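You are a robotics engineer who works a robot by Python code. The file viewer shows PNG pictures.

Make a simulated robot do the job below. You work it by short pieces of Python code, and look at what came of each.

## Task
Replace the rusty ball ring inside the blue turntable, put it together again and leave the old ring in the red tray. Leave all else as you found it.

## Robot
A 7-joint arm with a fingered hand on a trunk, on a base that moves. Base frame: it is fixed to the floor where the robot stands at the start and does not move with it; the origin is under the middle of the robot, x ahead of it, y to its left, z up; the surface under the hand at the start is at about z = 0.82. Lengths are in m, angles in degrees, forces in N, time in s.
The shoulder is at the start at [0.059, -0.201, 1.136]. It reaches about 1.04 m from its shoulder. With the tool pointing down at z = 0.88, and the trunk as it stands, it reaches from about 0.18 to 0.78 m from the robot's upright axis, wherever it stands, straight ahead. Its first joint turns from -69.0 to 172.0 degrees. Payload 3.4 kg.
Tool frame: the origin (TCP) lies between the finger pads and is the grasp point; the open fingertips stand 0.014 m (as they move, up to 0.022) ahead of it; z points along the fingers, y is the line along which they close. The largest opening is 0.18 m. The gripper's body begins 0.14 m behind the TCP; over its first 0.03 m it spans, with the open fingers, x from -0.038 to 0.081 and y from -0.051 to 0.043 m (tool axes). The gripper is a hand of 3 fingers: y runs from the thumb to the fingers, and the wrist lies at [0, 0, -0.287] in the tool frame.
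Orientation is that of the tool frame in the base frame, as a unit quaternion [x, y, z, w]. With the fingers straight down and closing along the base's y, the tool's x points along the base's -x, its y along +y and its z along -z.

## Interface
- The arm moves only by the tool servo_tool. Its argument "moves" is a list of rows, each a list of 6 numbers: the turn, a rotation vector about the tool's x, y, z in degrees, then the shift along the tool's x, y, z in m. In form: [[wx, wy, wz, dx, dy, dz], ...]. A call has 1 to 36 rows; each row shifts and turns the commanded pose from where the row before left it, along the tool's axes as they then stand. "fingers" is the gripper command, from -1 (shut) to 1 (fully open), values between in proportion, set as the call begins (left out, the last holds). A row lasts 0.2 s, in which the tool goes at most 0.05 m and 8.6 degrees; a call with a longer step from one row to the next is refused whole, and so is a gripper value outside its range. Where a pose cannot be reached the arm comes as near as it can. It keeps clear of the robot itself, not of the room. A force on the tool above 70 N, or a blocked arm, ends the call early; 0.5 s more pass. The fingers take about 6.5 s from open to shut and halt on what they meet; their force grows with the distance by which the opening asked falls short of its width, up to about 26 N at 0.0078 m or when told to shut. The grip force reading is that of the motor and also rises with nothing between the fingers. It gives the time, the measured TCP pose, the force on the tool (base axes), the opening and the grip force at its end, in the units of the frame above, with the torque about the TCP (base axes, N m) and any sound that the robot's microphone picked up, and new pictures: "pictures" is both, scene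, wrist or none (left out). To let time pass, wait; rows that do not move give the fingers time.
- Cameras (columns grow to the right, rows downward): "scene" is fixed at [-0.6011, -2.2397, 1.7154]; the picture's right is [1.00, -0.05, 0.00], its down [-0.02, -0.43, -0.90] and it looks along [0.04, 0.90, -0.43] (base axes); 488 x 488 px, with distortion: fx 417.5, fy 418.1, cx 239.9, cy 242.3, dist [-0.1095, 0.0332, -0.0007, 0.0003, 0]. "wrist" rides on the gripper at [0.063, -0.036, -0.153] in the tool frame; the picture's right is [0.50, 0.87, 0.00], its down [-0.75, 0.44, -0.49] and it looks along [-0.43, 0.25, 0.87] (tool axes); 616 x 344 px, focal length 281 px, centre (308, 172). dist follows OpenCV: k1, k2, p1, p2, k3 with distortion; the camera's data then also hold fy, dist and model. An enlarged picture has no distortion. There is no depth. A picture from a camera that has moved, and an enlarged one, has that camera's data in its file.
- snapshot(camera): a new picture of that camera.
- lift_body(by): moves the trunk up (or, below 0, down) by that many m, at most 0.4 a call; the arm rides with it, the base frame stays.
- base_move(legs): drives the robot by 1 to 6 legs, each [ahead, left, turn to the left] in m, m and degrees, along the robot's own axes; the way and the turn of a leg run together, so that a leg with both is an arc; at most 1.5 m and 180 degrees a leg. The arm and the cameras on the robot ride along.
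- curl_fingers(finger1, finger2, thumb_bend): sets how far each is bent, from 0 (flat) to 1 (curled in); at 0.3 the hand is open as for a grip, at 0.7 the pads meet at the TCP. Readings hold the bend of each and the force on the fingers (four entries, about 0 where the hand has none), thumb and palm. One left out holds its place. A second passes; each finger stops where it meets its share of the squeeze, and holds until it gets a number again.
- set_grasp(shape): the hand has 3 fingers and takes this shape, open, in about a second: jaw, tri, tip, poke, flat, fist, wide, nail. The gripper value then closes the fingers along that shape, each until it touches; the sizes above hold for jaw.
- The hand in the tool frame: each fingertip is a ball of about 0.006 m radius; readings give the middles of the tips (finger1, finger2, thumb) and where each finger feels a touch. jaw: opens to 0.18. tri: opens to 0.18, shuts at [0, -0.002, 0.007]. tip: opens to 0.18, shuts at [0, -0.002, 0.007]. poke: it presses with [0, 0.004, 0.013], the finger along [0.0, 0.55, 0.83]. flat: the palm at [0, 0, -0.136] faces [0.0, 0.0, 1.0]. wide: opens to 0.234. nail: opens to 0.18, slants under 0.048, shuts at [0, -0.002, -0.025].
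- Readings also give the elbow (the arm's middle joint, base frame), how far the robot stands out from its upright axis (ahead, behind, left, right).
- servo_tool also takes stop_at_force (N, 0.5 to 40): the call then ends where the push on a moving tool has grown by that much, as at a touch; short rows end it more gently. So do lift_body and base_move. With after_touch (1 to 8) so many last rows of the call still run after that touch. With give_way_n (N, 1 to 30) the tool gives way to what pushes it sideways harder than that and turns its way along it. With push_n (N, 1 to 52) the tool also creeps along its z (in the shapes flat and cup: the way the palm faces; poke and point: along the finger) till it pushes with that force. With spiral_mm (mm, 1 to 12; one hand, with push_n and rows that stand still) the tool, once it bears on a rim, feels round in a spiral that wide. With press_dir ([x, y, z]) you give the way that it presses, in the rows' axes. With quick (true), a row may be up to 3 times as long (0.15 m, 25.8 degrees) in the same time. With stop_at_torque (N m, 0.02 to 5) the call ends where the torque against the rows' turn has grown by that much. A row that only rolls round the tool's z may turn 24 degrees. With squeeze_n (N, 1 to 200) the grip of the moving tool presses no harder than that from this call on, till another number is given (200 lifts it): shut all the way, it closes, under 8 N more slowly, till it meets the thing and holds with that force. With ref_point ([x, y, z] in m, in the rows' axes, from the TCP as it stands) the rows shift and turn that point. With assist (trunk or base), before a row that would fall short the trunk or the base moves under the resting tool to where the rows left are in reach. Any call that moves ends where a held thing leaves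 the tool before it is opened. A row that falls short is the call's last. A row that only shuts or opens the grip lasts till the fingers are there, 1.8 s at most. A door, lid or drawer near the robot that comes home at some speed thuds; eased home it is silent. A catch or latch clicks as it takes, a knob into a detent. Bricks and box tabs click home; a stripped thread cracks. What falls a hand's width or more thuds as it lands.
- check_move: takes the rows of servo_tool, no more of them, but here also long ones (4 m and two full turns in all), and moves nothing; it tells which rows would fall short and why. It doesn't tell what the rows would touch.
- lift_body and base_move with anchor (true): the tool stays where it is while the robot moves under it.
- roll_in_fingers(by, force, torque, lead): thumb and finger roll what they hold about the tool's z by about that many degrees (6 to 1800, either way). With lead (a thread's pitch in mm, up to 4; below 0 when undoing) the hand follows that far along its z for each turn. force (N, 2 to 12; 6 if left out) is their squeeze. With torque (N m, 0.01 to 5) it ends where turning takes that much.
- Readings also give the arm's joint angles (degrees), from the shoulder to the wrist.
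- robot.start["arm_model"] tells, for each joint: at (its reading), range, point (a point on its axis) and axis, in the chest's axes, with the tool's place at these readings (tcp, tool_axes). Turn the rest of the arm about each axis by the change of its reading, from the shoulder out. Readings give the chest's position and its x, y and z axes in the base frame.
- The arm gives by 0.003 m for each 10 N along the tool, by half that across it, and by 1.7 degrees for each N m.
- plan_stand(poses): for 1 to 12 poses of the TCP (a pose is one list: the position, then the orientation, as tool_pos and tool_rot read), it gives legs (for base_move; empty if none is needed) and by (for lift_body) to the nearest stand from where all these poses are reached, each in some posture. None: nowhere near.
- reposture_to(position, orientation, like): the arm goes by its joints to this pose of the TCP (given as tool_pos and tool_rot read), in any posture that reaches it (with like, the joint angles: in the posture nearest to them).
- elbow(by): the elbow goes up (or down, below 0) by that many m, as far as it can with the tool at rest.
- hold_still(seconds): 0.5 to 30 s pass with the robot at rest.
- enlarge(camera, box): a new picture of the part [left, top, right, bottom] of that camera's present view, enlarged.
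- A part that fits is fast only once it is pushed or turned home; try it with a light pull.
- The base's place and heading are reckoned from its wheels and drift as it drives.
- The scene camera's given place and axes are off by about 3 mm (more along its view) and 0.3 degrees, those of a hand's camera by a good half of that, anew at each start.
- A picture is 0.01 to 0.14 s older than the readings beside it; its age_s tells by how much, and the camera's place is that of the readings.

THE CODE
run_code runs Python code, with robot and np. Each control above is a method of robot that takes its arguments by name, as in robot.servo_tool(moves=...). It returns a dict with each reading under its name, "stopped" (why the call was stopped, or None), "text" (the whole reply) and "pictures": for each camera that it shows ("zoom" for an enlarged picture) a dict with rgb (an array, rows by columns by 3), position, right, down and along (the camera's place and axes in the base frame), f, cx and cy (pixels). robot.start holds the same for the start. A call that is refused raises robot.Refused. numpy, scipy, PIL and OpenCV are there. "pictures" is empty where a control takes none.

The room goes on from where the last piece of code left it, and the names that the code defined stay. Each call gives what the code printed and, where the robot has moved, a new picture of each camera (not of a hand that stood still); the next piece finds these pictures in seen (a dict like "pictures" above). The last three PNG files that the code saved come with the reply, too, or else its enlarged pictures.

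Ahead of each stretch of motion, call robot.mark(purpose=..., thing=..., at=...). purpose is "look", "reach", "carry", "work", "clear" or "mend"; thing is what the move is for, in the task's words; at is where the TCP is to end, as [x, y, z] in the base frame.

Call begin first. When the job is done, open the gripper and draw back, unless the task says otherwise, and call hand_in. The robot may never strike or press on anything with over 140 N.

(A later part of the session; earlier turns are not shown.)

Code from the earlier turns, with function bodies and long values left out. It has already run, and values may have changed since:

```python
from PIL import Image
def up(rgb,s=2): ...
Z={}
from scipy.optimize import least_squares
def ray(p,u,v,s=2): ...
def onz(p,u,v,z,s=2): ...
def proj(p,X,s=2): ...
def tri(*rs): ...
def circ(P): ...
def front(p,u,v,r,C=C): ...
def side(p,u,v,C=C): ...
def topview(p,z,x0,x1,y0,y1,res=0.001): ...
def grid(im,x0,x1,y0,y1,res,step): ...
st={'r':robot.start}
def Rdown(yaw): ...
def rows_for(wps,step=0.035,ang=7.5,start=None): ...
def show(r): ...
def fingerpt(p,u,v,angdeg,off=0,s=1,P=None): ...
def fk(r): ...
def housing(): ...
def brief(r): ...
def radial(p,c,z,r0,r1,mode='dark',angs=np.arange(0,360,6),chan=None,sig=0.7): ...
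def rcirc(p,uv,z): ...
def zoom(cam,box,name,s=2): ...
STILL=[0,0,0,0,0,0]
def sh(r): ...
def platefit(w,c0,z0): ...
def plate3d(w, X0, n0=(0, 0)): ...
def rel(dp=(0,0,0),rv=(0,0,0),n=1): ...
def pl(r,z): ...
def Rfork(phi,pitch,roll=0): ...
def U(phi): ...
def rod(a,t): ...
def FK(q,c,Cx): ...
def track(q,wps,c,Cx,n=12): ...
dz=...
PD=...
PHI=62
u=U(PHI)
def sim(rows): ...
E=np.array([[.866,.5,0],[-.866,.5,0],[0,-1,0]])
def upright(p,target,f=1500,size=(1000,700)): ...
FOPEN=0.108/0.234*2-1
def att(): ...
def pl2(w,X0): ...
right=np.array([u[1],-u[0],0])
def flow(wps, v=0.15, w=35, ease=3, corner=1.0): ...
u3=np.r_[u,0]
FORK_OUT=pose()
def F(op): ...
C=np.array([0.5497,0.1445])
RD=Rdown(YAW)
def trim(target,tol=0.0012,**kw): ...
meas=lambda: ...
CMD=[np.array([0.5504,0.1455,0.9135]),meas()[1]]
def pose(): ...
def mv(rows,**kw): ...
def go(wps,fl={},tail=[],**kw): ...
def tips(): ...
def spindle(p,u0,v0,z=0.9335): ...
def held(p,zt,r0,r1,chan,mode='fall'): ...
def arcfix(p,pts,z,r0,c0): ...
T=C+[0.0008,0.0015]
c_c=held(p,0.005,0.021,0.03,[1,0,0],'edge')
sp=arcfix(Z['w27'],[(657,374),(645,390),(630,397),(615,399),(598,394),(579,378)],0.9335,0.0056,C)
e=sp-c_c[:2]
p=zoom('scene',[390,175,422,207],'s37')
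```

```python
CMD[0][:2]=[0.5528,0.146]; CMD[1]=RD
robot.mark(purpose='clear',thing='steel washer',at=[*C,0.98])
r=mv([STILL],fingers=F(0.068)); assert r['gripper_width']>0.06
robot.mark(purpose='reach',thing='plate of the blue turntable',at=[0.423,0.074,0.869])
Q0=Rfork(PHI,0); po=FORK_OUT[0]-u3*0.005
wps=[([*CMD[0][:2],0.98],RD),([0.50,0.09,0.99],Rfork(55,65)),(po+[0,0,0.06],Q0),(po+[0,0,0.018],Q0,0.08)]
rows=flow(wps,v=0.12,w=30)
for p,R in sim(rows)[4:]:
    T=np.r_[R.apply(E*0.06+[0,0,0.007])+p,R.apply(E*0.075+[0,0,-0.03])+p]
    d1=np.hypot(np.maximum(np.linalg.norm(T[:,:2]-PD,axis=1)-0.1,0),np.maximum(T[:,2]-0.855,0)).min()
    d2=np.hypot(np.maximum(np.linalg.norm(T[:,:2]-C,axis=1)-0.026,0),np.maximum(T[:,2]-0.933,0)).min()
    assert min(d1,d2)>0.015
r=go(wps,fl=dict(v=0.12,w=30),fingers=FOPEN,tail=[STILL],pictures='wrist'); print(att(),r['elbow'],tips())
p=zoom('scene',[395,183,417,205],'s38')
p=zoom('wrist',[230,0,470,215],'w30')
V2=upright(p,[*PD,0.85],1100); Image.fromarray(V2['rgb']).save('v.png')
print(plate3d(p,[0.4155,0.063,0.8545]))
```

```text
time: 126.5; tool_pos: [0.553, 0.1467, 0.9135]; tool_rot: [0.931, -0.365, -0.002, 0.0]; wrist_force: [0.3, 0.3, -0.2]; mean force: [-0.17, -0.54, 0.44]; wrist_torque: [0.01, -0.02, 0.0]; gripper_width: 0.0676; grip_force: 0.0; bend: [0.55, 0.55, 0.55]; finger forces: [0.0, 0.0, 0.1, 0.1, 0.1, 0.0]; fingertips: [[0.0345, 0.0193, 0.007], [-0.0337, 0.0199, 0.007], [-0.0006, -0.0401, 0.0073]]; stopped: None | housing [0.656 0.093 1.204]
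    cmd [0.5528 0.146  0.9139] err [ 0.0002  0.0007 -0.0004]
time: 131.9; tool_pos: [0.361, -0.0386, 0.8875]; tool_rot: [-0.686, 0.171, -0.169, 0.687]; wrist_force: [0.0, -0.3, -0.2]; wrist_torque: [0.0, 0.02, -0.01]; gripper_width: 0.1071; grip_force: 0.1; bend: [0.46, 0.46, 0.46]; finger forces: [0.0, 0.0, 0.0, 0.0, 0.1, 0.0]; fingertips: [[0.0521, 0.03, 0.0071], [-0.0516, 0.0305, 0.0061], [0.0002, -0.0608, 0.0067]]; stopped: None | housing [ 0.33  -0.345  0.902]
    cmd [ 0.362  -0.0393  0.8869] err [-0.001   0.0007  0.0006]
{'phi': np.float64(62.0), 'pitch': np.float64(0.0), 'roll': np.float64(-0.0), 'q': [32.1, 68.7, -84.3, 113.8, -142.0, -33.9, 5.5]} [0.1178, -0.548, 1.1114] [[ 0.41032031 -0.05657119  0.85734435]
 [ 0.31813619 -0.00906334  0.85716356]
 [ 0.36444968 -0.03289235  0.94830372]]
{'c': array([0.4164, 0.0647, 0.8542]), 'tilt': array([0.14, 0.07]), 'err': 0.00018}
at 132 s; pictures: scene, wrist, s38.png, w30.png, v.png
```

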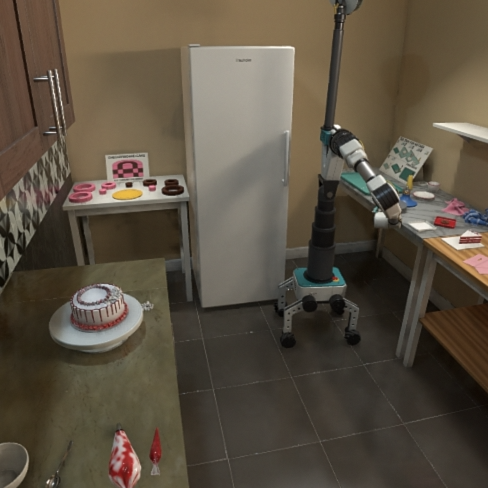

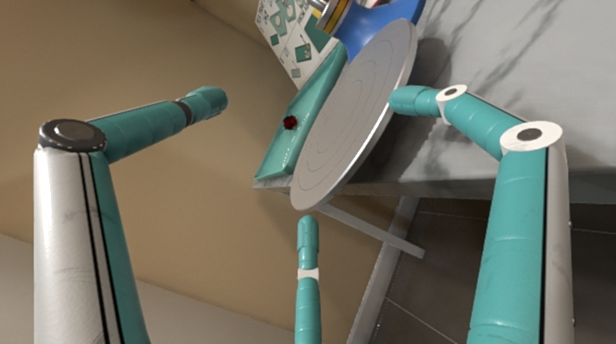

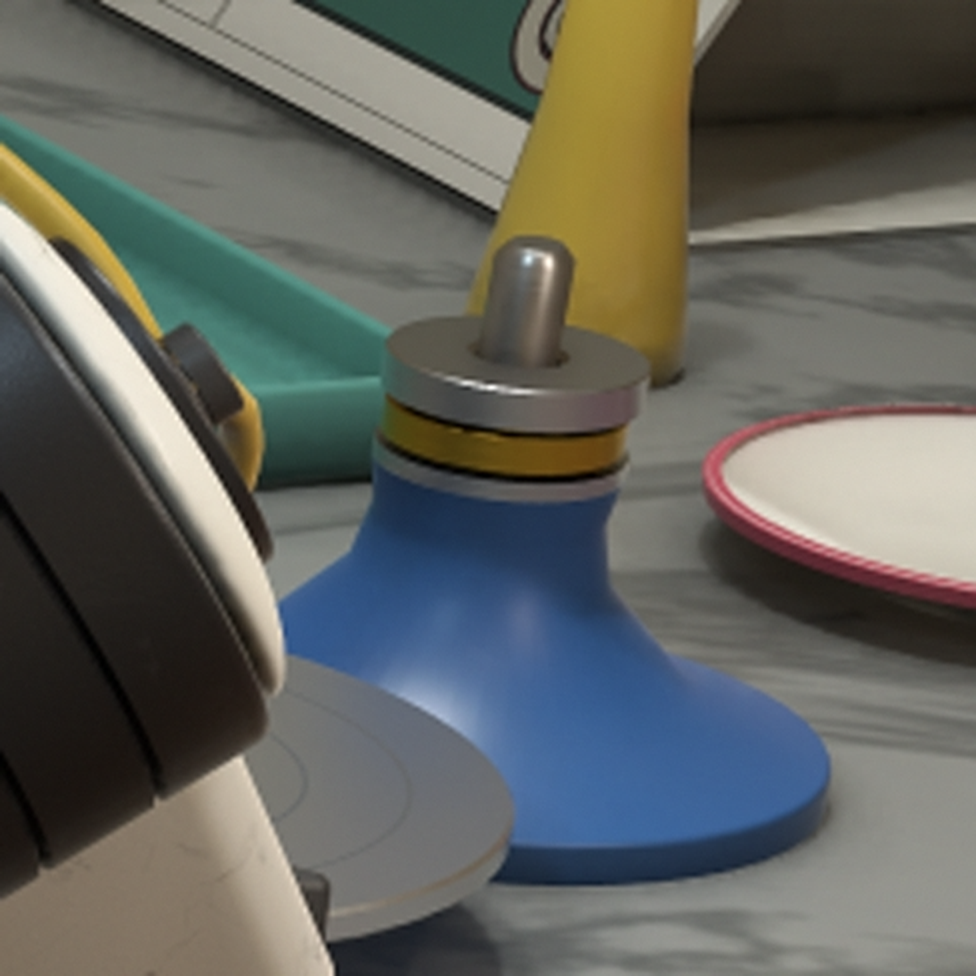

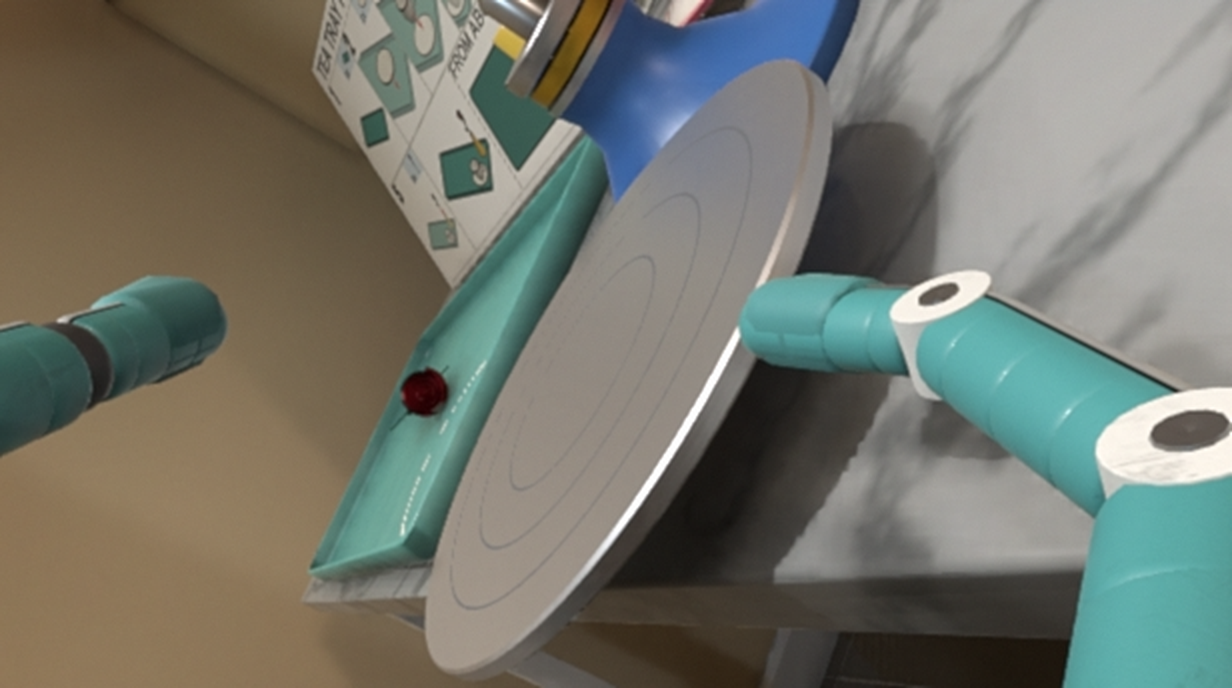

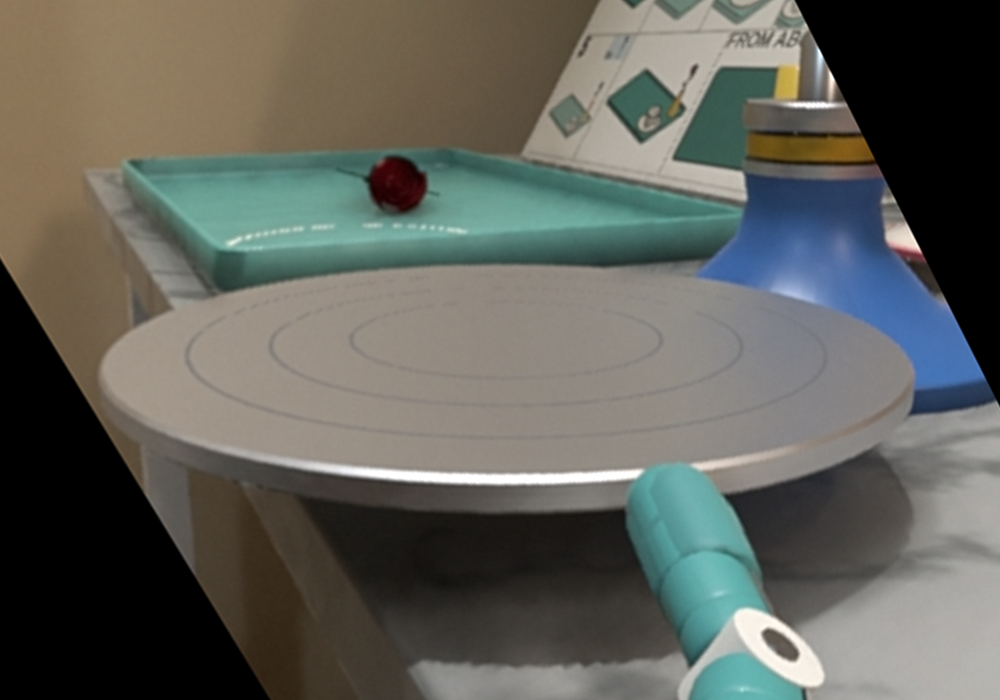

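```python
r=go([([0.3645,-0.0345,0.8685],Q0)],fl=dict(v=0.05,ease=1))
print(att(),tips()); assert 0.8665<meas()[0][2]<0.8702
dz=(0.8688-meas()[0][2])*0.5
r=mv(rel(np.r_[[0.4225,0.0735]-CMD[0][:2],dz],n=9),stop_at_force=3.5,pictures='wrist'); print(att(),tips())
d=pl2(r['pictures']['wrist'],[0.416,0.064,0.8545])
```

```text
time: 133.1; tool_pos: [0.3645, -0.0356, 0.8707]; tool_rot: [-0.686, 0.171, -0.169, 0.687]; wrist_force: [0.4, -0.4, 0.4]; wrist_torque: [0.0, 0.01, -0.02]; gripper_width: 0.1071; grip_force: 0.0; bend: [0.46, 0.46, 0.46]; finger forces: [0.0, 0.1, 0.0, 0.0, 0.0, 0.1]; fingertips: [[0.0521, 0.03, 0.0071], [-0.0516, 0.0305, 0.0061], [0.0002, -0.0608, 0.0067]]; stopped: None | housing [ 0.334 -0.341  0.885]
    cmd [ 0.3645 -0.0345  0.8685] err [ 0.     -0.0011  0.0022]
{'phi': np.float64(62.0), 'pitch': np.float64(0.0), 'roll': np.float64(-0.0), 'q': [31.5, 66.3, -84.5, 110.8, -142.6, -34.7, 5.4]} [[ 0.41382031 -0.05357119  0.84054435]
 [ 0.32163619 -0.00606334  0.84036356]
 [ 0.36794968 -0.02989235  0.93150372]]
Traceback (most recent call last):
  File "code55", line 3, in <module>
    print(att(),tips()); assert 0.8665<meas()[0][2]<0.8702
                                ^^^^^^^^^^^^^^^^^^^^^^^^^^
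AssertionError
at 133 s; pictures: scene, wrist
```

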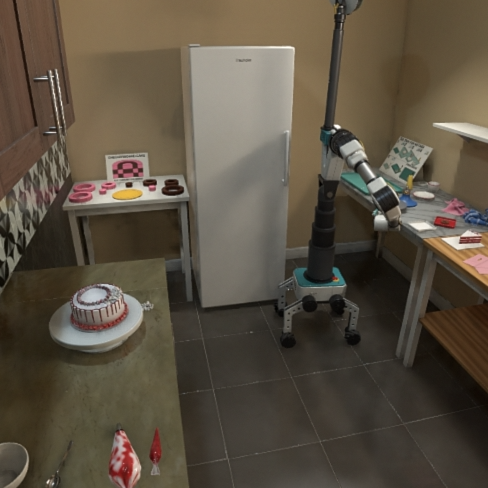

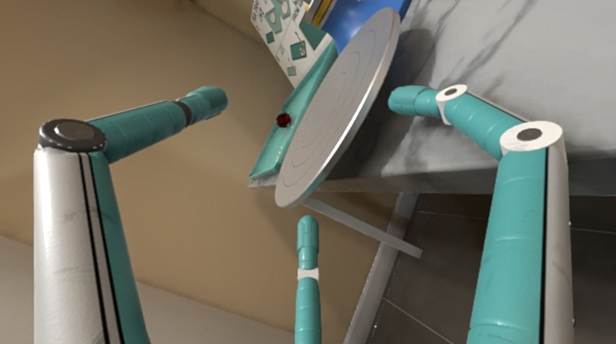

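```python
dv=np.r_[[0.4225,0.0738]-CMD[0][:2],0]
r=mv(rel(dv*0.05+[0,0,-0.0015],n=2)+rel(dv*0.95,n=8),stop_at_force=3.5,pictures='wrist'); print(att(),tips())
d=pl2(r['pictures']['wrist'],[0.416,0.064,0.8545])
```

```text
time: 138.7; tool_pos: [0.4225, 0.0733, 0.867]; tool_rot: [-0.686, 0.171, -0.169, 0.687]; wrist_force: [0.3, 0.7, 0.1]; wrist_torque: [0.03, 0.04, 0.04]; gripper_width: 0.1071; grip_force: 0.1; bend: [0.46, 0.46, 0.46]; finger forces: [0.0, 0.0, 0.0, 0.1, 0.0, 0.0]; fingertips: [[0.0521, 0.03, 0.0071], [-0.0516, 0.0305, 0.0061], [0.0002, -0.0608, 0.0067]]; stopped: None | housing [ 0.391 -0.234  0.875]
    cmd [0.4225 0.0738 0.867 ] err [ 0.     -0.0005  0.    ]
{'phi': np.float64(62.0), 'pitch': np.float64(0.0), 'roll': np.float64(-0.0), 'q': [32.5, 50.2, -78.9, 105.4, -139.6, -22.3, 2.3]} [[0.47182031 0.05532881 0.83684435]
 [0.37963619 0.10283666 0.83666356]
 [0.42594968 0.07900765 0.92780372]]
{'c': array([0.4161, 0.0648, 0.8538]), 'tilt': array([ 0.12, -0.07]), 'err': 9e-05, 'tool': array([-0.0014,  0.0132, -0.011 ])}
at 139 s; pictures: scene, wrist
```

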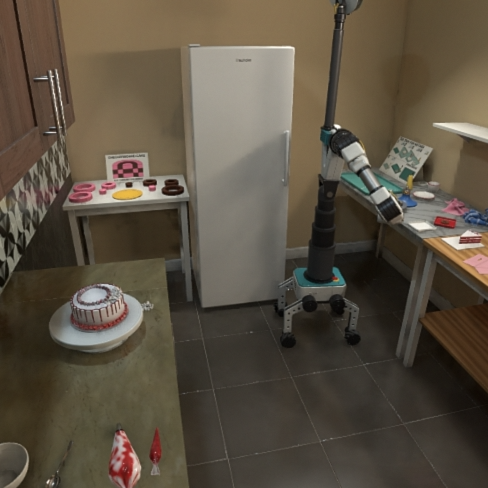

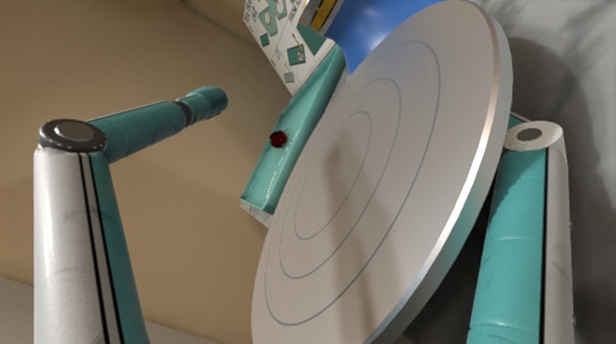

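```python
robot.mark(purpose='carry',thing='plate of the blue turntable',at=[0.556,0.155,0.964])
Q=Rfork(PHI,-0.7)
r=mv(rel([0,0,0.014],right*0.7,n=5)+rel([0,0,0.006])+rel([0,0,0.03],n=3)+rel([0,0,0.005]),pictures='wrist'); print(att())
d=pl2(r['pictures']['wrist'],meas()[0]+meas()[1].apply([-0.0014,0.02,-0.011]))
p=zoom('wrist',[325,0,435,70],'w31')
```

```text
time: 141.2; tool_pos: [0.4209, 0.0729, 0.9223]; tool_rot: [-0.682, 0.168, -0.172, 0.691]; wrist_force: [-0.9, 0.0, -6.9]; wrist_torque: [0.06, -0.07, 0.03]; gripper_width: 0.1079; grip_force: 0.0; bend: [0.46, 0.46, 0.46]; finger forces: [3.9, 3.7, 0.0, 0.0, 0.1, 0.0]; fingertips: [[0.0534, 0.0296, 0.0074], [-0.0527, 0.0289, 0.0068], [0.0002, -0.0608, 0.0067]]; touch: [[0.0536, 0.0253, 0.008], [-0.0531, 0.0253, 0.007], None]; stopped: None | housing [ 0.389 -0.234  0.92 ]
    cmd [0.4222 0.0733 0.922 ] err [-0.0013 -0.0004  0.0003]
{'phi': np.float64(62.0), 'pitch': np.float64(-0.7), 'roll': np.float64(-0.0), 'q': [33.0, 53.5, -75.6, 113.0, -135.3, -17.6, -0.1]}
{'c': array([0.4147, 0.0641, 0.9034]), 'tilt': array([-0.08, -0.79]), 'err': 8e-05, 'tool': array([-0.0023,  0.0185, -0.0119])}
at 141 s; pictures: scene, wrist, w31.png
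```

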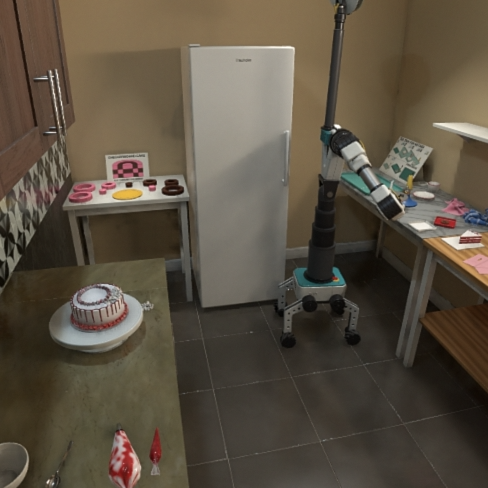

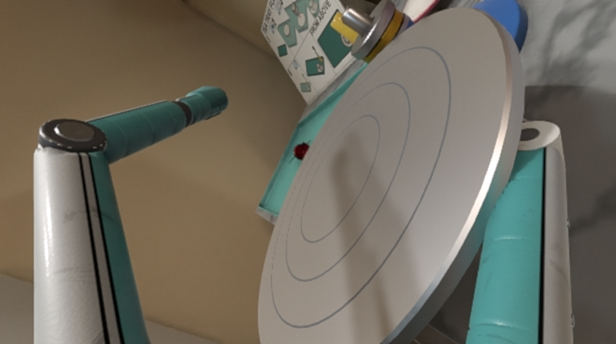

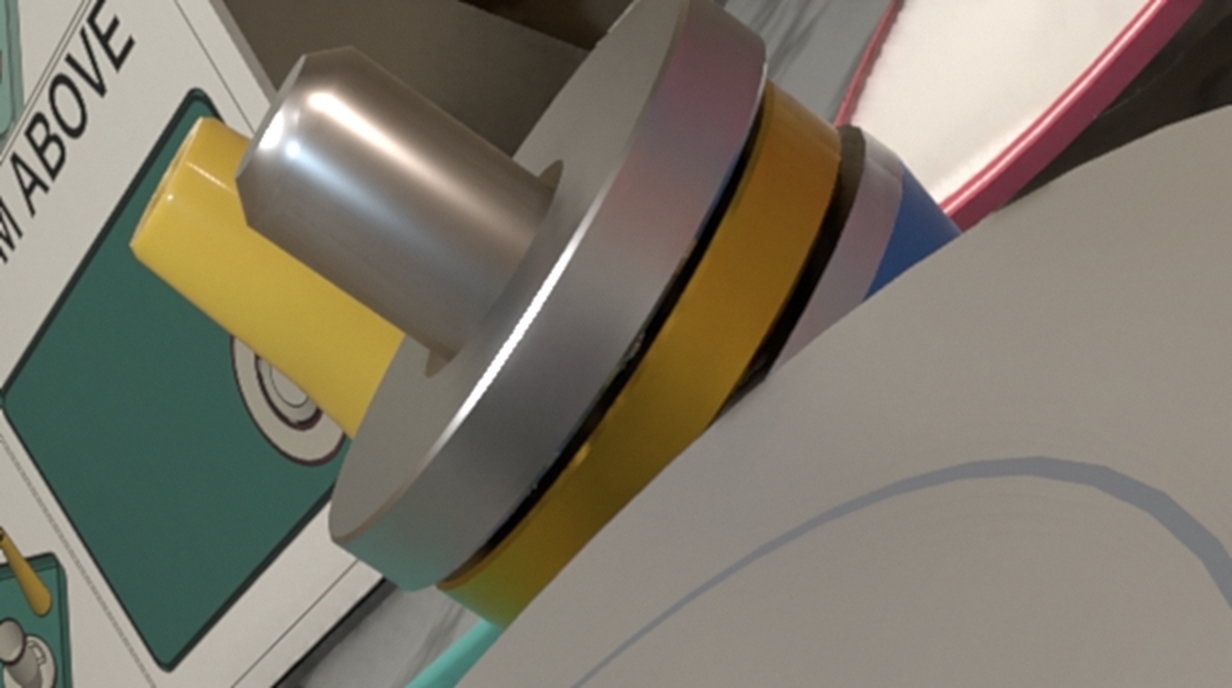

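```python
def basefit(p,angs,z=0.8205,r0=0.066,r1=0.084,rr=0.075):
    uv=radial(p,C,z,r0,r1,'fall',angs=angs,chan=[-1,0,1])
    P=np.array([onz(p,*a,z,1) for a in uv])[:,:2]
    s=least_squares(lambda q:np.hypot(*(P-q).T)-rr,C,loss='cauchy',f_scale=0.0005,x_scale=0.001)
    return s.x.round(4),len(P),np.median(abs(s.fun)).round(5)
for k in ['s11','s15','s17','s20','s22','s38']: print(k,basefit(Z[k],np.arange(255,330,2)))
TP=np.array([0.5499,0.1466])
Q=Rfork(PHI,-0.3)
tp=TP-Q.apply(d['tool'])[:2]; print(tp)
r=go([([*(CMD[0][:2]+[0.004,0.003]),1.008],Q),([*tp,1.012],Q),([*tp,0.997],Q,0.03)],fl=dict(v=0.08),tail=[STILL]*2,pictures='wrist'); print(att())
d=pl2(r['pictures']['wrist'],meas()[0]+meas()[1].apply(d['tool']))
p=zoom('wrist',[430,170,616,344],'w32')
p=zoom('wrist',[440,240,500,310],'w33')
```

```text
s11 (array([0.5503, 0.144 ]), 38, np.float64(0.00024))
s15 (array([0.5502, 0.1443]), 38, np.float64(0.00026))
s17 (array([0.5504, 0.1446]), 38, np.float64(0.00025))
s20 (array([0.5507, 0.1458]), 38, np.float64(0.00034))
s22 (array([0.5507, 0.1458]), 38, np.float64(0.00033))
s38 (array([0.55  , 0.1441]), 38, np.float64(0.00031))
[0.55747194 0.15594162]
time: 146.0; tool_pos: [0.5574, 0.1567, 0.9961]; tool_rot: [-0.685, 0.169, -0.17, 0.688]; wrist_force: [0.2, 0.2, -6.5]; mean force: [-0.24, -0.33, -7.37]; wrist_torque: [0.07, -0.05, 0.02]; gripper_width: 0.1078; grip_force: 0.0; bend: [0.46, 0.46, 0.46]; finger forces: [3.9, 3.8, 0.0, 0.1, 0.1, 0.0]; fingertips: [[0.0512, 0.0295, 0.0077], [-0.0516, 0.0299, 0.0075], [0.0002, -0.0608, 0.0067]]; touch: [[0.0526, 0.0257, 0.0078], [-0.0527, 0.0256, 0.0078], None]; stopped: None | housing [ 0.527 -0.151  1.009]
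    cmd [0.5575 0.1559 0.997 ] err [-0.0001  0.0008 -0.0009]
{'phi': np.float64(62.0), 'pitch': np.float64(-0.3), 'roll': np.float64(-0.0), 'q': [54.5, 38.8, -79.9, 100.4, -126.9, -8.6, 6.0]}
{'c': array([0.5524, 0.1488, 0.977 ]), 'tilt': array([ 0.27, -0.38]), 'err': 8e-05, 'tool': array([-0.0011,  0.02  , -0.0088])}
at 146 s; pictures: scene, wrist, w32.png, w33.png
```

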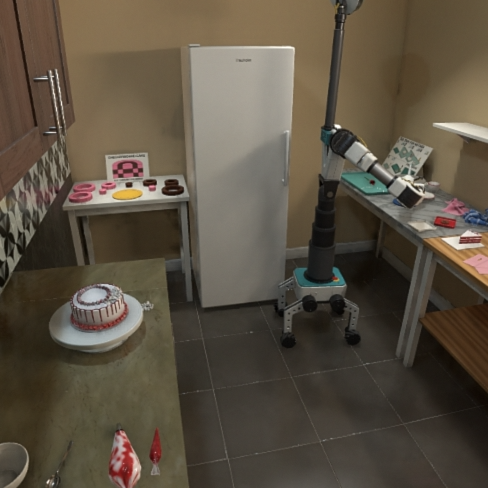

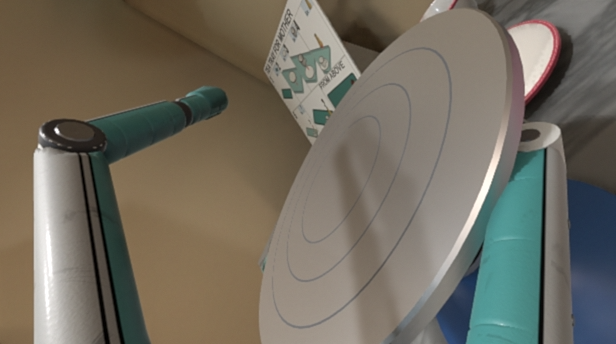

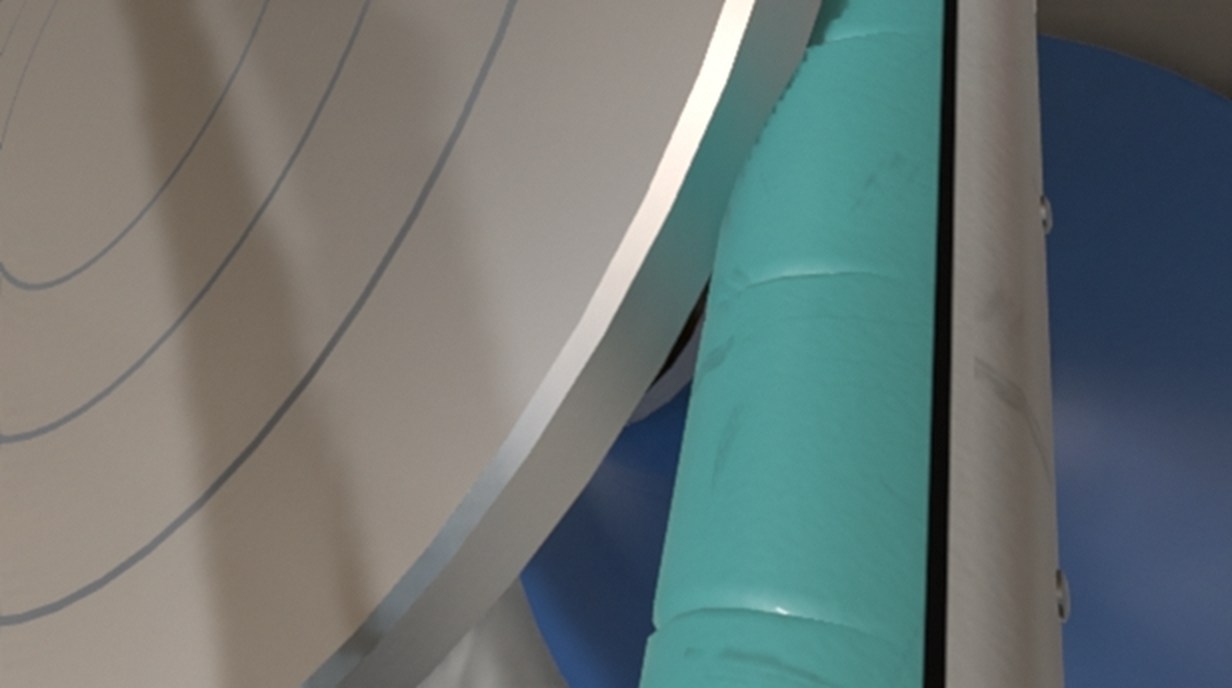

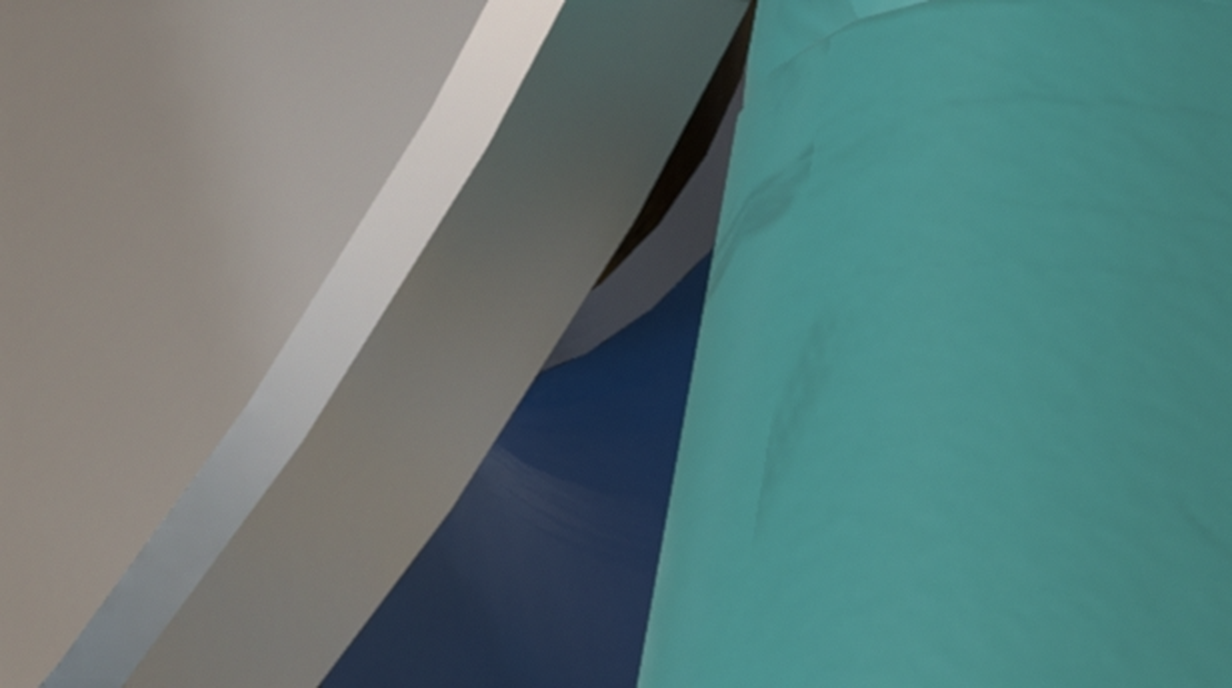

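```python
P,R=meas()
for i in range(3):
    w=robot.snapshot(camera='wrist')['pictures']['wrist']; print('cam in tool',R.inv().apply(w['position']-P).round(4),R.inv().apply(w['along']).round(4)); dd=pl2(w,d['c'])
w=st['r']['pictures']['wrist']; print('cam in tool (call)',R.inv().apply(w['position']-P).round(4))
# high-res fit from several zooms
def plate_hi(X0):
    obs=[]
    for box in ([330,35,470,115],[290,105,460,195],[265,180,440,270],[260,255,410,340]):
        w=robot.enlarge(camera='wrist',box=box)['pictures']['zoom']
        for rr in (0.0401,0.06015,0.0802):
            uv=radial(w,X0,X0[2],rr-0.006,rr+0.006,angs=np.arange(0,360,3),sig=1.2)
            obs+=[(ray(w,*a,1)[1],rr) for a in uv]
    D=np.array([o[0] for o in obs]); RR=np.array([o[1] for o in obs]); o=w['position']
    def f(q):
        n=np.array([q[3],q[4],1.]); t=((q[:3]-o)@n)/(D@n)
        return np.linalg.norm(o+D*t[:,None]-q[:3],axis=1)-RR
    s=least_squares(f,[*X0,0,0],loss='soft_l1',f_scale=0.0005,x_scale=[.001]*3+[.01]*2)
    s=least_squares(f,s.x,loss='cauchy',f_scale=0.0001,x_scale=[.001]*3+[.01]*2); q=s.x
    return dict(c=q[:3].round(4),tilt=np.degrees(q[3:]).round(2),err=round(float(np.median(abs(s.fun))),5),n=len(D),rel=(q[:3]-o).round(4))
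dh=plate_hi(d['c']); print(dh)
p=Z['w33']
for zz in (-0.001,0,0.001):
    print(zz,'race top edge',arcfix(p,[(592,289),(655,228),(706,155),(744,75)],0.8892+zz,0.025,C).round(4),'bottom',arcfix(p,[(541,371),(588,353),(650,310),(711,250)],0.8850+zz,0.025,C).round(4))
p=Z['w32']
pts=[(1040,34),(1120,50),(1180,73),(1228,98),(521,575),(540,630),(567,685)]
for zz in (0.826,0.828): print('base',circ([onz(p,*a,zz) for a in pts]),arcfix(p,pts,zz,0.075,C))
print('w10 dist',[np.linalg.norm(onz(Z['w10'],*a,0.827)[:2]-TP).round(4) for a in [(1022,275),(1100,315),(1170,369),(1228,428)]],'w32',[np.linalg.norm(onz(p,*a,0.827)[:2]-TP).round(4) for a in pts])
print([ (onz(p,*a,0.827)[:2]-TP).round(3) for a in pts],[(onz(Z['w10'],*a,0.827)[:2]-TP).round(3) for a in [(1022,275),(1228,428)]])
```

```text
cam in tool [ 0.0635 -0.0362 -0.1517] [-0.4253  0.2419  0.8722]
{'c': array([0.5525, 0.1491, 0.9771]), 'tilt': array([ 0.23, -0.42]), 'err': 7e-05, 'tool': array([-0.0012,  0.0199, -0.0085])}
cam in tool [ 0.0635 -0.0362 -0.1517] [-0.4253  0.2419  0.8722]
{'c': array([0.5525, 0.1491, 0.9771]), 'tilt': array([ 0.22, -0.39]), 'err': 7e-05, 'tool': array([-0.0012,  0.0199, -0.0085])}
cam in tool [ 0.0635 -0.0362 -0.1517] [-0.4253  0.2419  0.8722]
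{'c': array([0.5525, 0.1491, 0.9771]), 'tilt': array([ 0.24, -0.4 ]), 'err': 7e-05, 'tool': array([-0.0012,  0.0199, -0.0085])}
cam in tool (call) [ 0.0635 -0.0362 -0.152 ]
{'c': array([0.5524, 0.1491, 0.9768]), 'tilt': array([ 0.26, -0.28]), 'err': 5e-05, 'n': 374, 'rel': array([ 0.0095,  0.1564, -0.0548])}
-0.001 race top edge [0.5505 0.1469] bottom [0.5503 0.1469]
0 race top edge [0.5505 0.146 ] bottom [0.5504 0.146 ]
0.001 race top edge [0.5505 0.1451] bottom [0.5504 0.1451]
base (array([0.5497124 , 0.14645978, 0.07550049]), np.float64(0.00022115495227943704)) [0.55032613 0.14786318]
base (array([0.54964613, 0.14496406, 0.07476605]), np.float64(0.00021900363944316048)) [0.54931262 0.14418156]
w10 dist [np.float64(0.0751), np.float64(0.0754), np.float64(0.0757), np.float64(0.0762)] w32 [np.float64(0.0749), np.float64(0.0753), np.float64(0.0753), np.float64(0.0751), np.float64(0.0747), np.float64(0.0749), np.float64(0.0752)]
[array([ 0.075, -0.006]), array([ 0.073, -0.018]), array([ 0.07 , -0.027]), array([ 0.067, -0.034]), array([-0.061,  0.044]), array([-0.067,  0.034]), array([-0.072,  0.023])] [array([ 0.07 , -0.028]), array([ 0.052, -0.056])]
at 146 s; pictures: 213_zoom.png, 214_zoom.png, 215_zoom.png
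```

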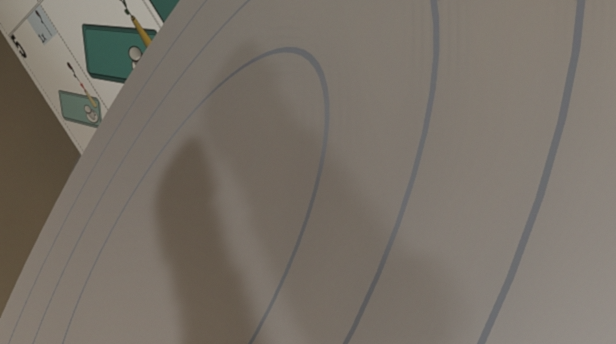

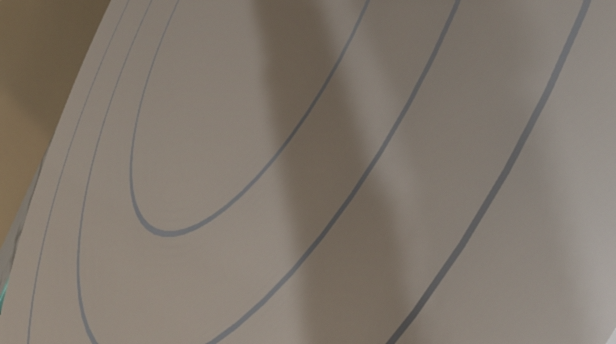

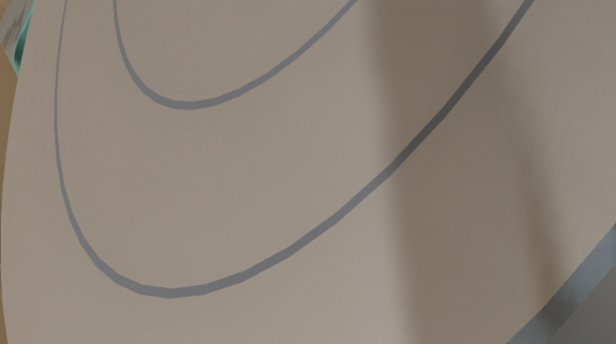

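```python
def base_now():
    p=zoom('wrist',[430,150,616,344],'w34')
    uv=radial(p,TP,0.8268,0.069,0.081,'fall',angs=np.r_[np.arange(-50,-12,2),np.arange(148,172,2)],chan=[-1,0,1],sig=1)
    P=np.array([onz(p,*a,0.8268,1) for a in uv])[:,:2]
    s=least_squares(lambda q:np.hypot(*(P-q[:2]).T)-q[2],[*TP,0.075],loss='cauchy',f_scale=0.0003,x_scale=0.001)
    return s.x.round(4),len(P),np.median(abs(s.fun)).round(5)
print('before',base_now())
r=mv(rel([-0.0022,-0.003,-0.003],n=2)+[STILL]*2,pictures='wrist')
dh=plate_hi(dh['c']+[-0.002,-0.003,-0.003]); print(dh); print('after',base_now())
p=zoom('wrist',[440,240,500,310],'w35')
```

```text
before (array([0.55  , 0.1471, 0.0751]), 11, np.float64(4e-05))
time: 147.0; tool_pos: [0.5548, 0.1551, 0.9949]; tool_rot: [-0.685, 0.169, -0.17, 0.688]; wrist_force: [0.7, -0.1, -7.9]; mean force: [-0.43, 0.26, -7.54]; wrist_torque: [0.02, -0.03, 0.01]; gripper_width: 0.1069; grip_force: 0.0; bend: [0.46, 0.46, 0.46]; finger forces: [3.7, 3.7, 0.1, 0.1, 0.0, 0.0]; fingertips: [[0.0517, 0.0306, 0.0068], [-0.0516, 0.0299, 0.0075], [0.0002, -0.0608, 0.0067]]; touch: [[0.0527, 0.0248, 0.0079], [-0.0521, 0.0257, 0.0071], None]; stopped: None | housing [ 0.524 -0.153  1.006]
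    cmd [0.5553 0.1529 0.994 ] err [-0.0005  0.0022  0.0009]
{'c': array([0.5484, 0.1452, 0.9743]), 'tilt': array([-0.  , -0.29]), 'err': 4e-05, 'n': 367, 'rel': array([ 0.0095,  0.1558, -0.0547])}
after (array([0.5494, 0.1458, 0.075 ]), 14, np.float64(6e-05))
at 147 s; pictures: scene, wrist, w34.png, w35.png
```

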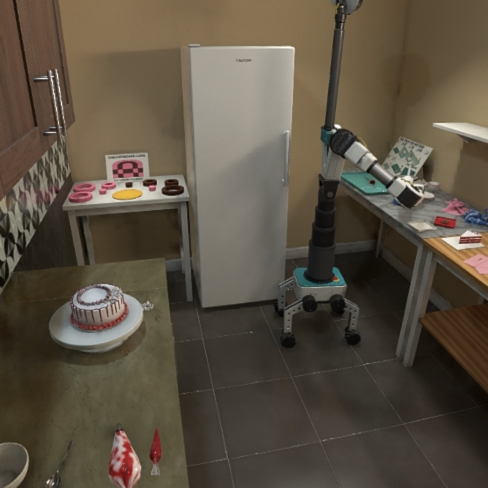

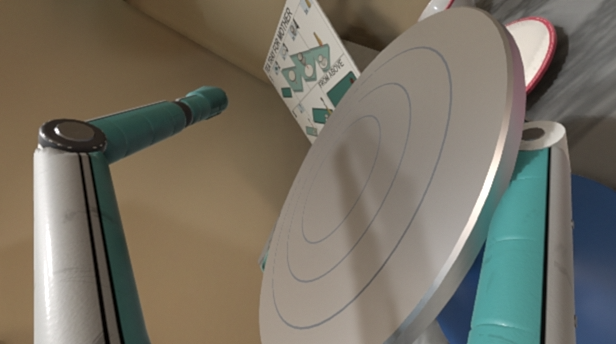

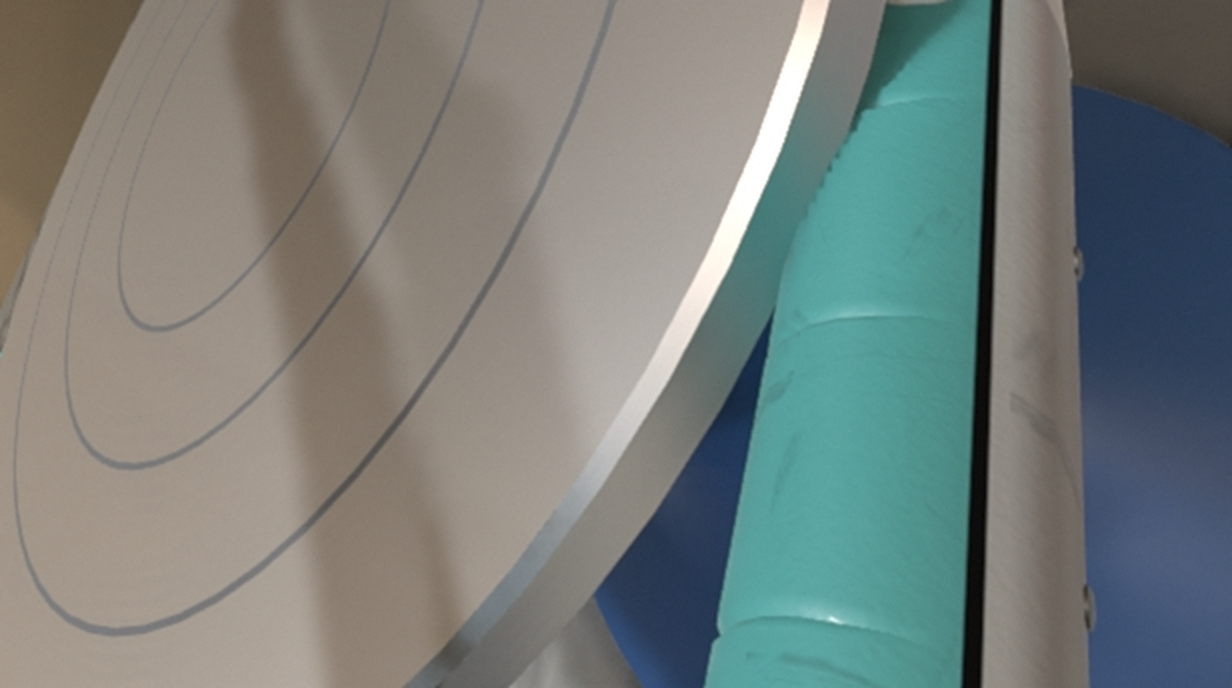

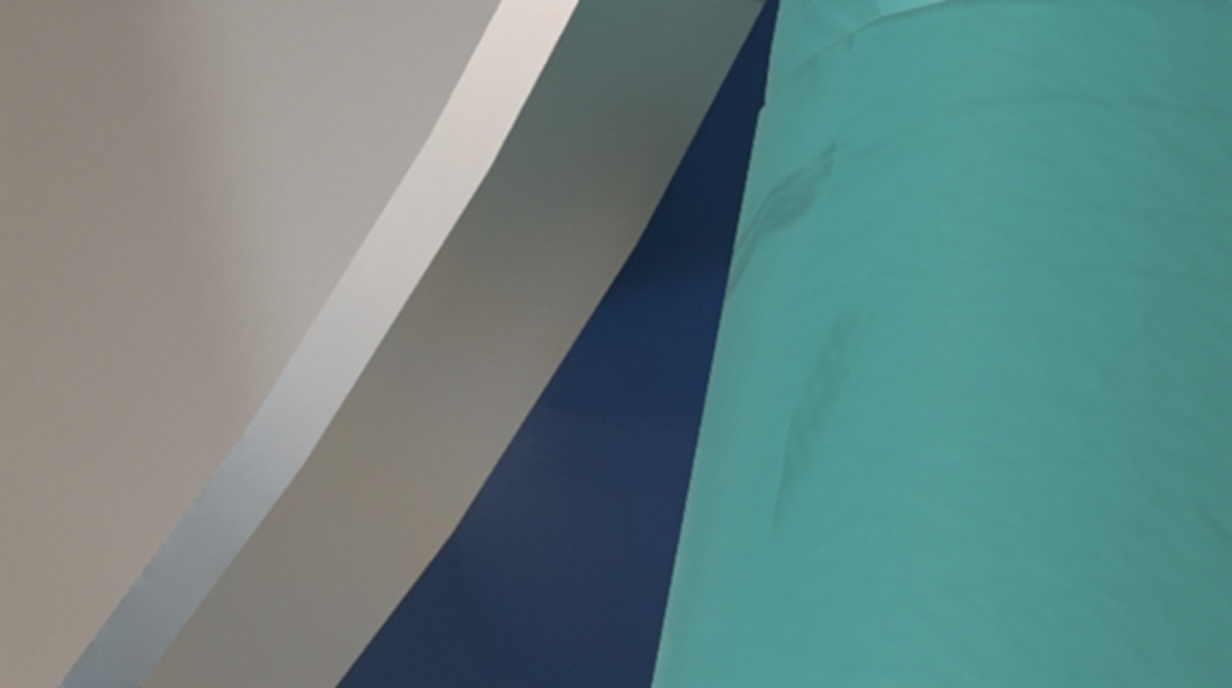

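```python
r=mv(rel([0.0008,0.0003,-0.002])+rel([0,0,-0.012],n=6)+rel([0,0,-0.009],n=3),stop_at_force=3.5,pictures='wrist'); print(att())
d=pl2(r['pictures']['wrist'],meas()[0]+meas()[1].apply([-0.0012,0.02,-0.011])); print(base_now())
```

```text
time: 149.5; tool_pos: [0.5553, 0.1536, 0.9711]; tool_rot: [-0.684, 0.168, -0.171, 0.689]; wrist_force: [1.0, -0.7, -7.3]; wrist_torque: [0.04, -0.08, 0.0]; gripper_width: 0.1076; grip_force: 0.0; bend: [0.46, 0.46, 0.46]; finger forces: [3.4, 3.6, 0.0, 0.1, 0.0, 0.0]; fingertips: [[0.0531, 0.03, 0.0068], [-0.0516, 0.0299, 0.0075], [0.0002, -0.0608, 0.0067]]; touch: [[0.053, 0.0252, 0.0071], [-0.0522, 0.0262, 0.0068], None]; stopped: None | housing [ 0.524 -0.153  0.989]
    cmd [0.5561 0.1532 0.971 ] err [-0.0008  0.0004  0.0001]
{'phi': np.float64(62.0), 'pitch': np.float64(-0.3), 'roll': np.float64(-0.0), 'q': [52.6, 38.4, -80.3, 98.6, -131.5, -10.8, 8.7]}
{'c': array([0.5501, 0.1463, 0.9521]), 'tilt': array([-0.42, -0.28]), 'err': 7e-05, 'tool': array([-0.002 ,  0.0189, -0.009 ])}
(array([0.5507, 0.1468, 0.0752]), 23, np.float64(0.00013))
at 149 s; pictures: scene, wrist, w34.png
```

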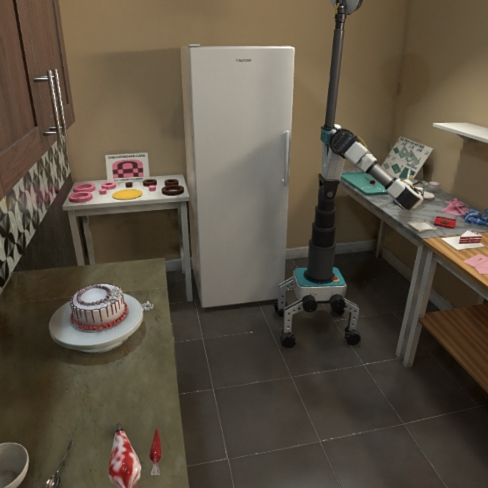

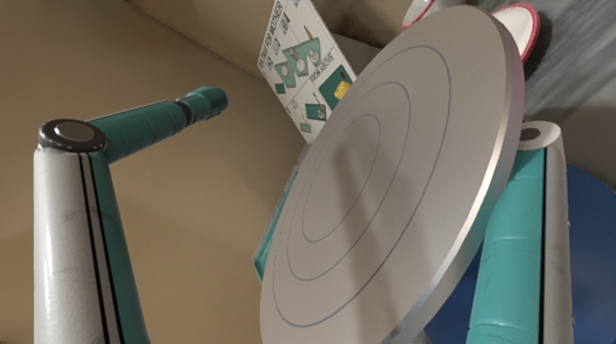

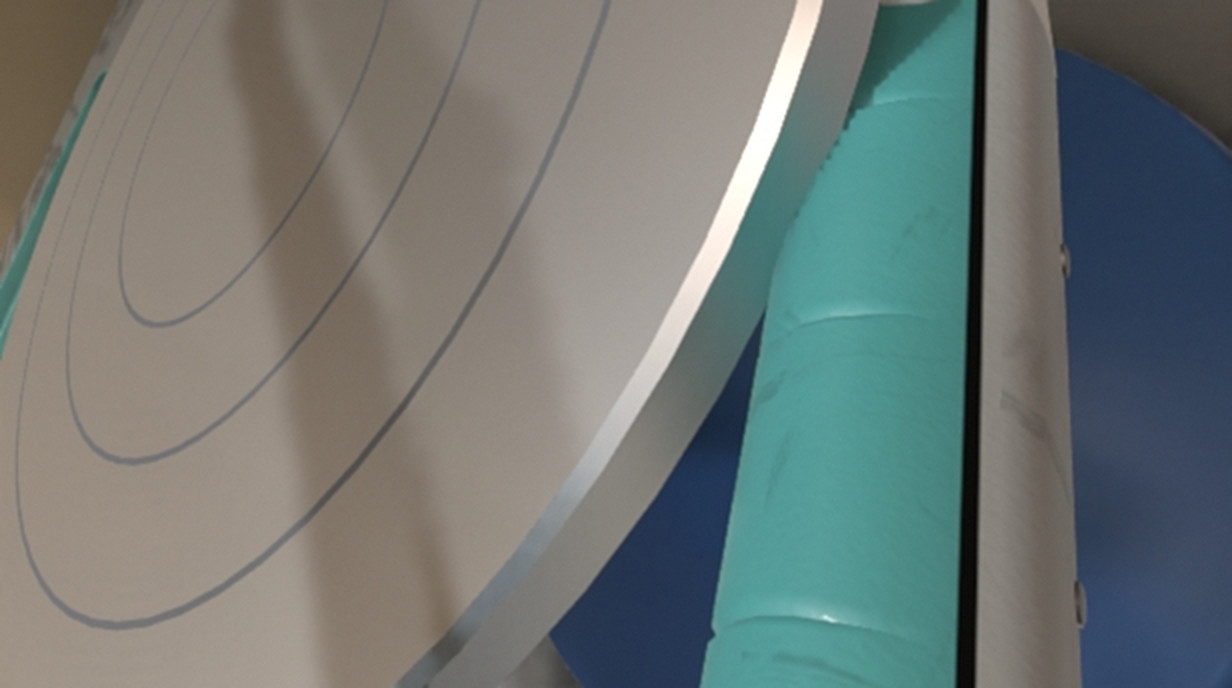

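```python
r=mv(rel([0.0003,0,-0.012],n=5)+rel([0,0,-0.006],n=2),stop_at_force=12,pictures='wrist'); print(att())
d=pl2(r['pictures']['wrist'],[*TP,0.9445]); print(base_now())
assert max(r['finger forces'])<0.5 and abs(d['c'][2]-0.9442)<0.002
robot.mark(purpose='clear',thing='plate of the blue turntable',at=[*(TP-0.16*u),0.96])
r=go([([*(TP-0.125*u),0.953],None),([*(TP-0.16*u),0.955],None)],fl=dict(v=0.09),pictures='wrist')
p=zoom('wrist',[230,0,470,215],'w36')
V3=upright(p,[*C,0.91],1100); Image.fromarray(V3['rgb']).save('v.png')
uv=proj(r['pictures']['wrist'],[*C,0.9],1)[0]
p=zoom('wrist',[int(uv[0]-45),int(uv[1]-35),int(uv[0]+45),int(uv[1]+35)],'w37')
p=zoom('scene',[360,150,488,270],'s39')
```

```text
time: 151.5; tool_pos: [0.5561, 0.155, 0.9534]; tool_rot: [-0.685, 0.169, -0.17, 0.688]; wrist_force: [0.7, 0.1, 0.2]; wrist_torque: [-0.03, 0.02, 0.0]; gripper_width: 0.108; grip_force: 0.1; bend: [0.46, 0.46, 0.46]; finger forces: [0.0, 0.0, 0.0, 0.0, 0.1, 0.0]; fingertips: [[0.0525, 0.0296, 0.0077], [-0.0523, 0.0293, 0.0079], [0.0002, -0.0608, 0.0067]]; stopped: None | housing [ 0.523 -0.153  0.973]
    cmd [0.5564 0.1532 0.953 ] err [-0.0003  0.0018  0.0004]
{'phi': np.float64(62.0), 'pitch': np.float64(-0.3), 'roll': np.float64(-0.0), 'q': [52.5, 37.6, -81.9, 96.2, -132.4, -12.9, 9.3]}
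{'c': array([0.5508, 0.1451, 0.9437]), 'tilt': array([ 0.16, -0.08]), 'err': 0.00012, 'tool': array([-0.0011,  0.0092, -0.0099])}
(array([0.5505, 0.1443, 0.0748]), 24, np.float64(0.0001))
time: 154.6; tool_pos: [0.4764, 0.0055, 0.9553]; tool_rot: [-0.684, 0.169, -0.171, 0.688]; wrist_force: [0.0, 0.1, -0.3]; wrist_torque: [0.0, 0.03, -0.01]; gripper_width: 0.1081; grip_force: 0.0; bend: [0.46, 0.46, 0.46]; finger forces: [0.0, 0.0, 0.1, 0.0, 0.0, 0.0]; fingertips: [[0.0525, 0.0296, 0.0077], [-0.052, 0.0311, 0.0073], [0.0002, -0.0608, 0.0067]]; stopped: None | housing [ 0.44  -0.301  0.986]
    cmd [0.4748 0.0053 0.955 ] err [0.0016 0.0002 0.0003]
at 155 s; pictures: scene, wrist, v.png, w37.png, s39.png
```

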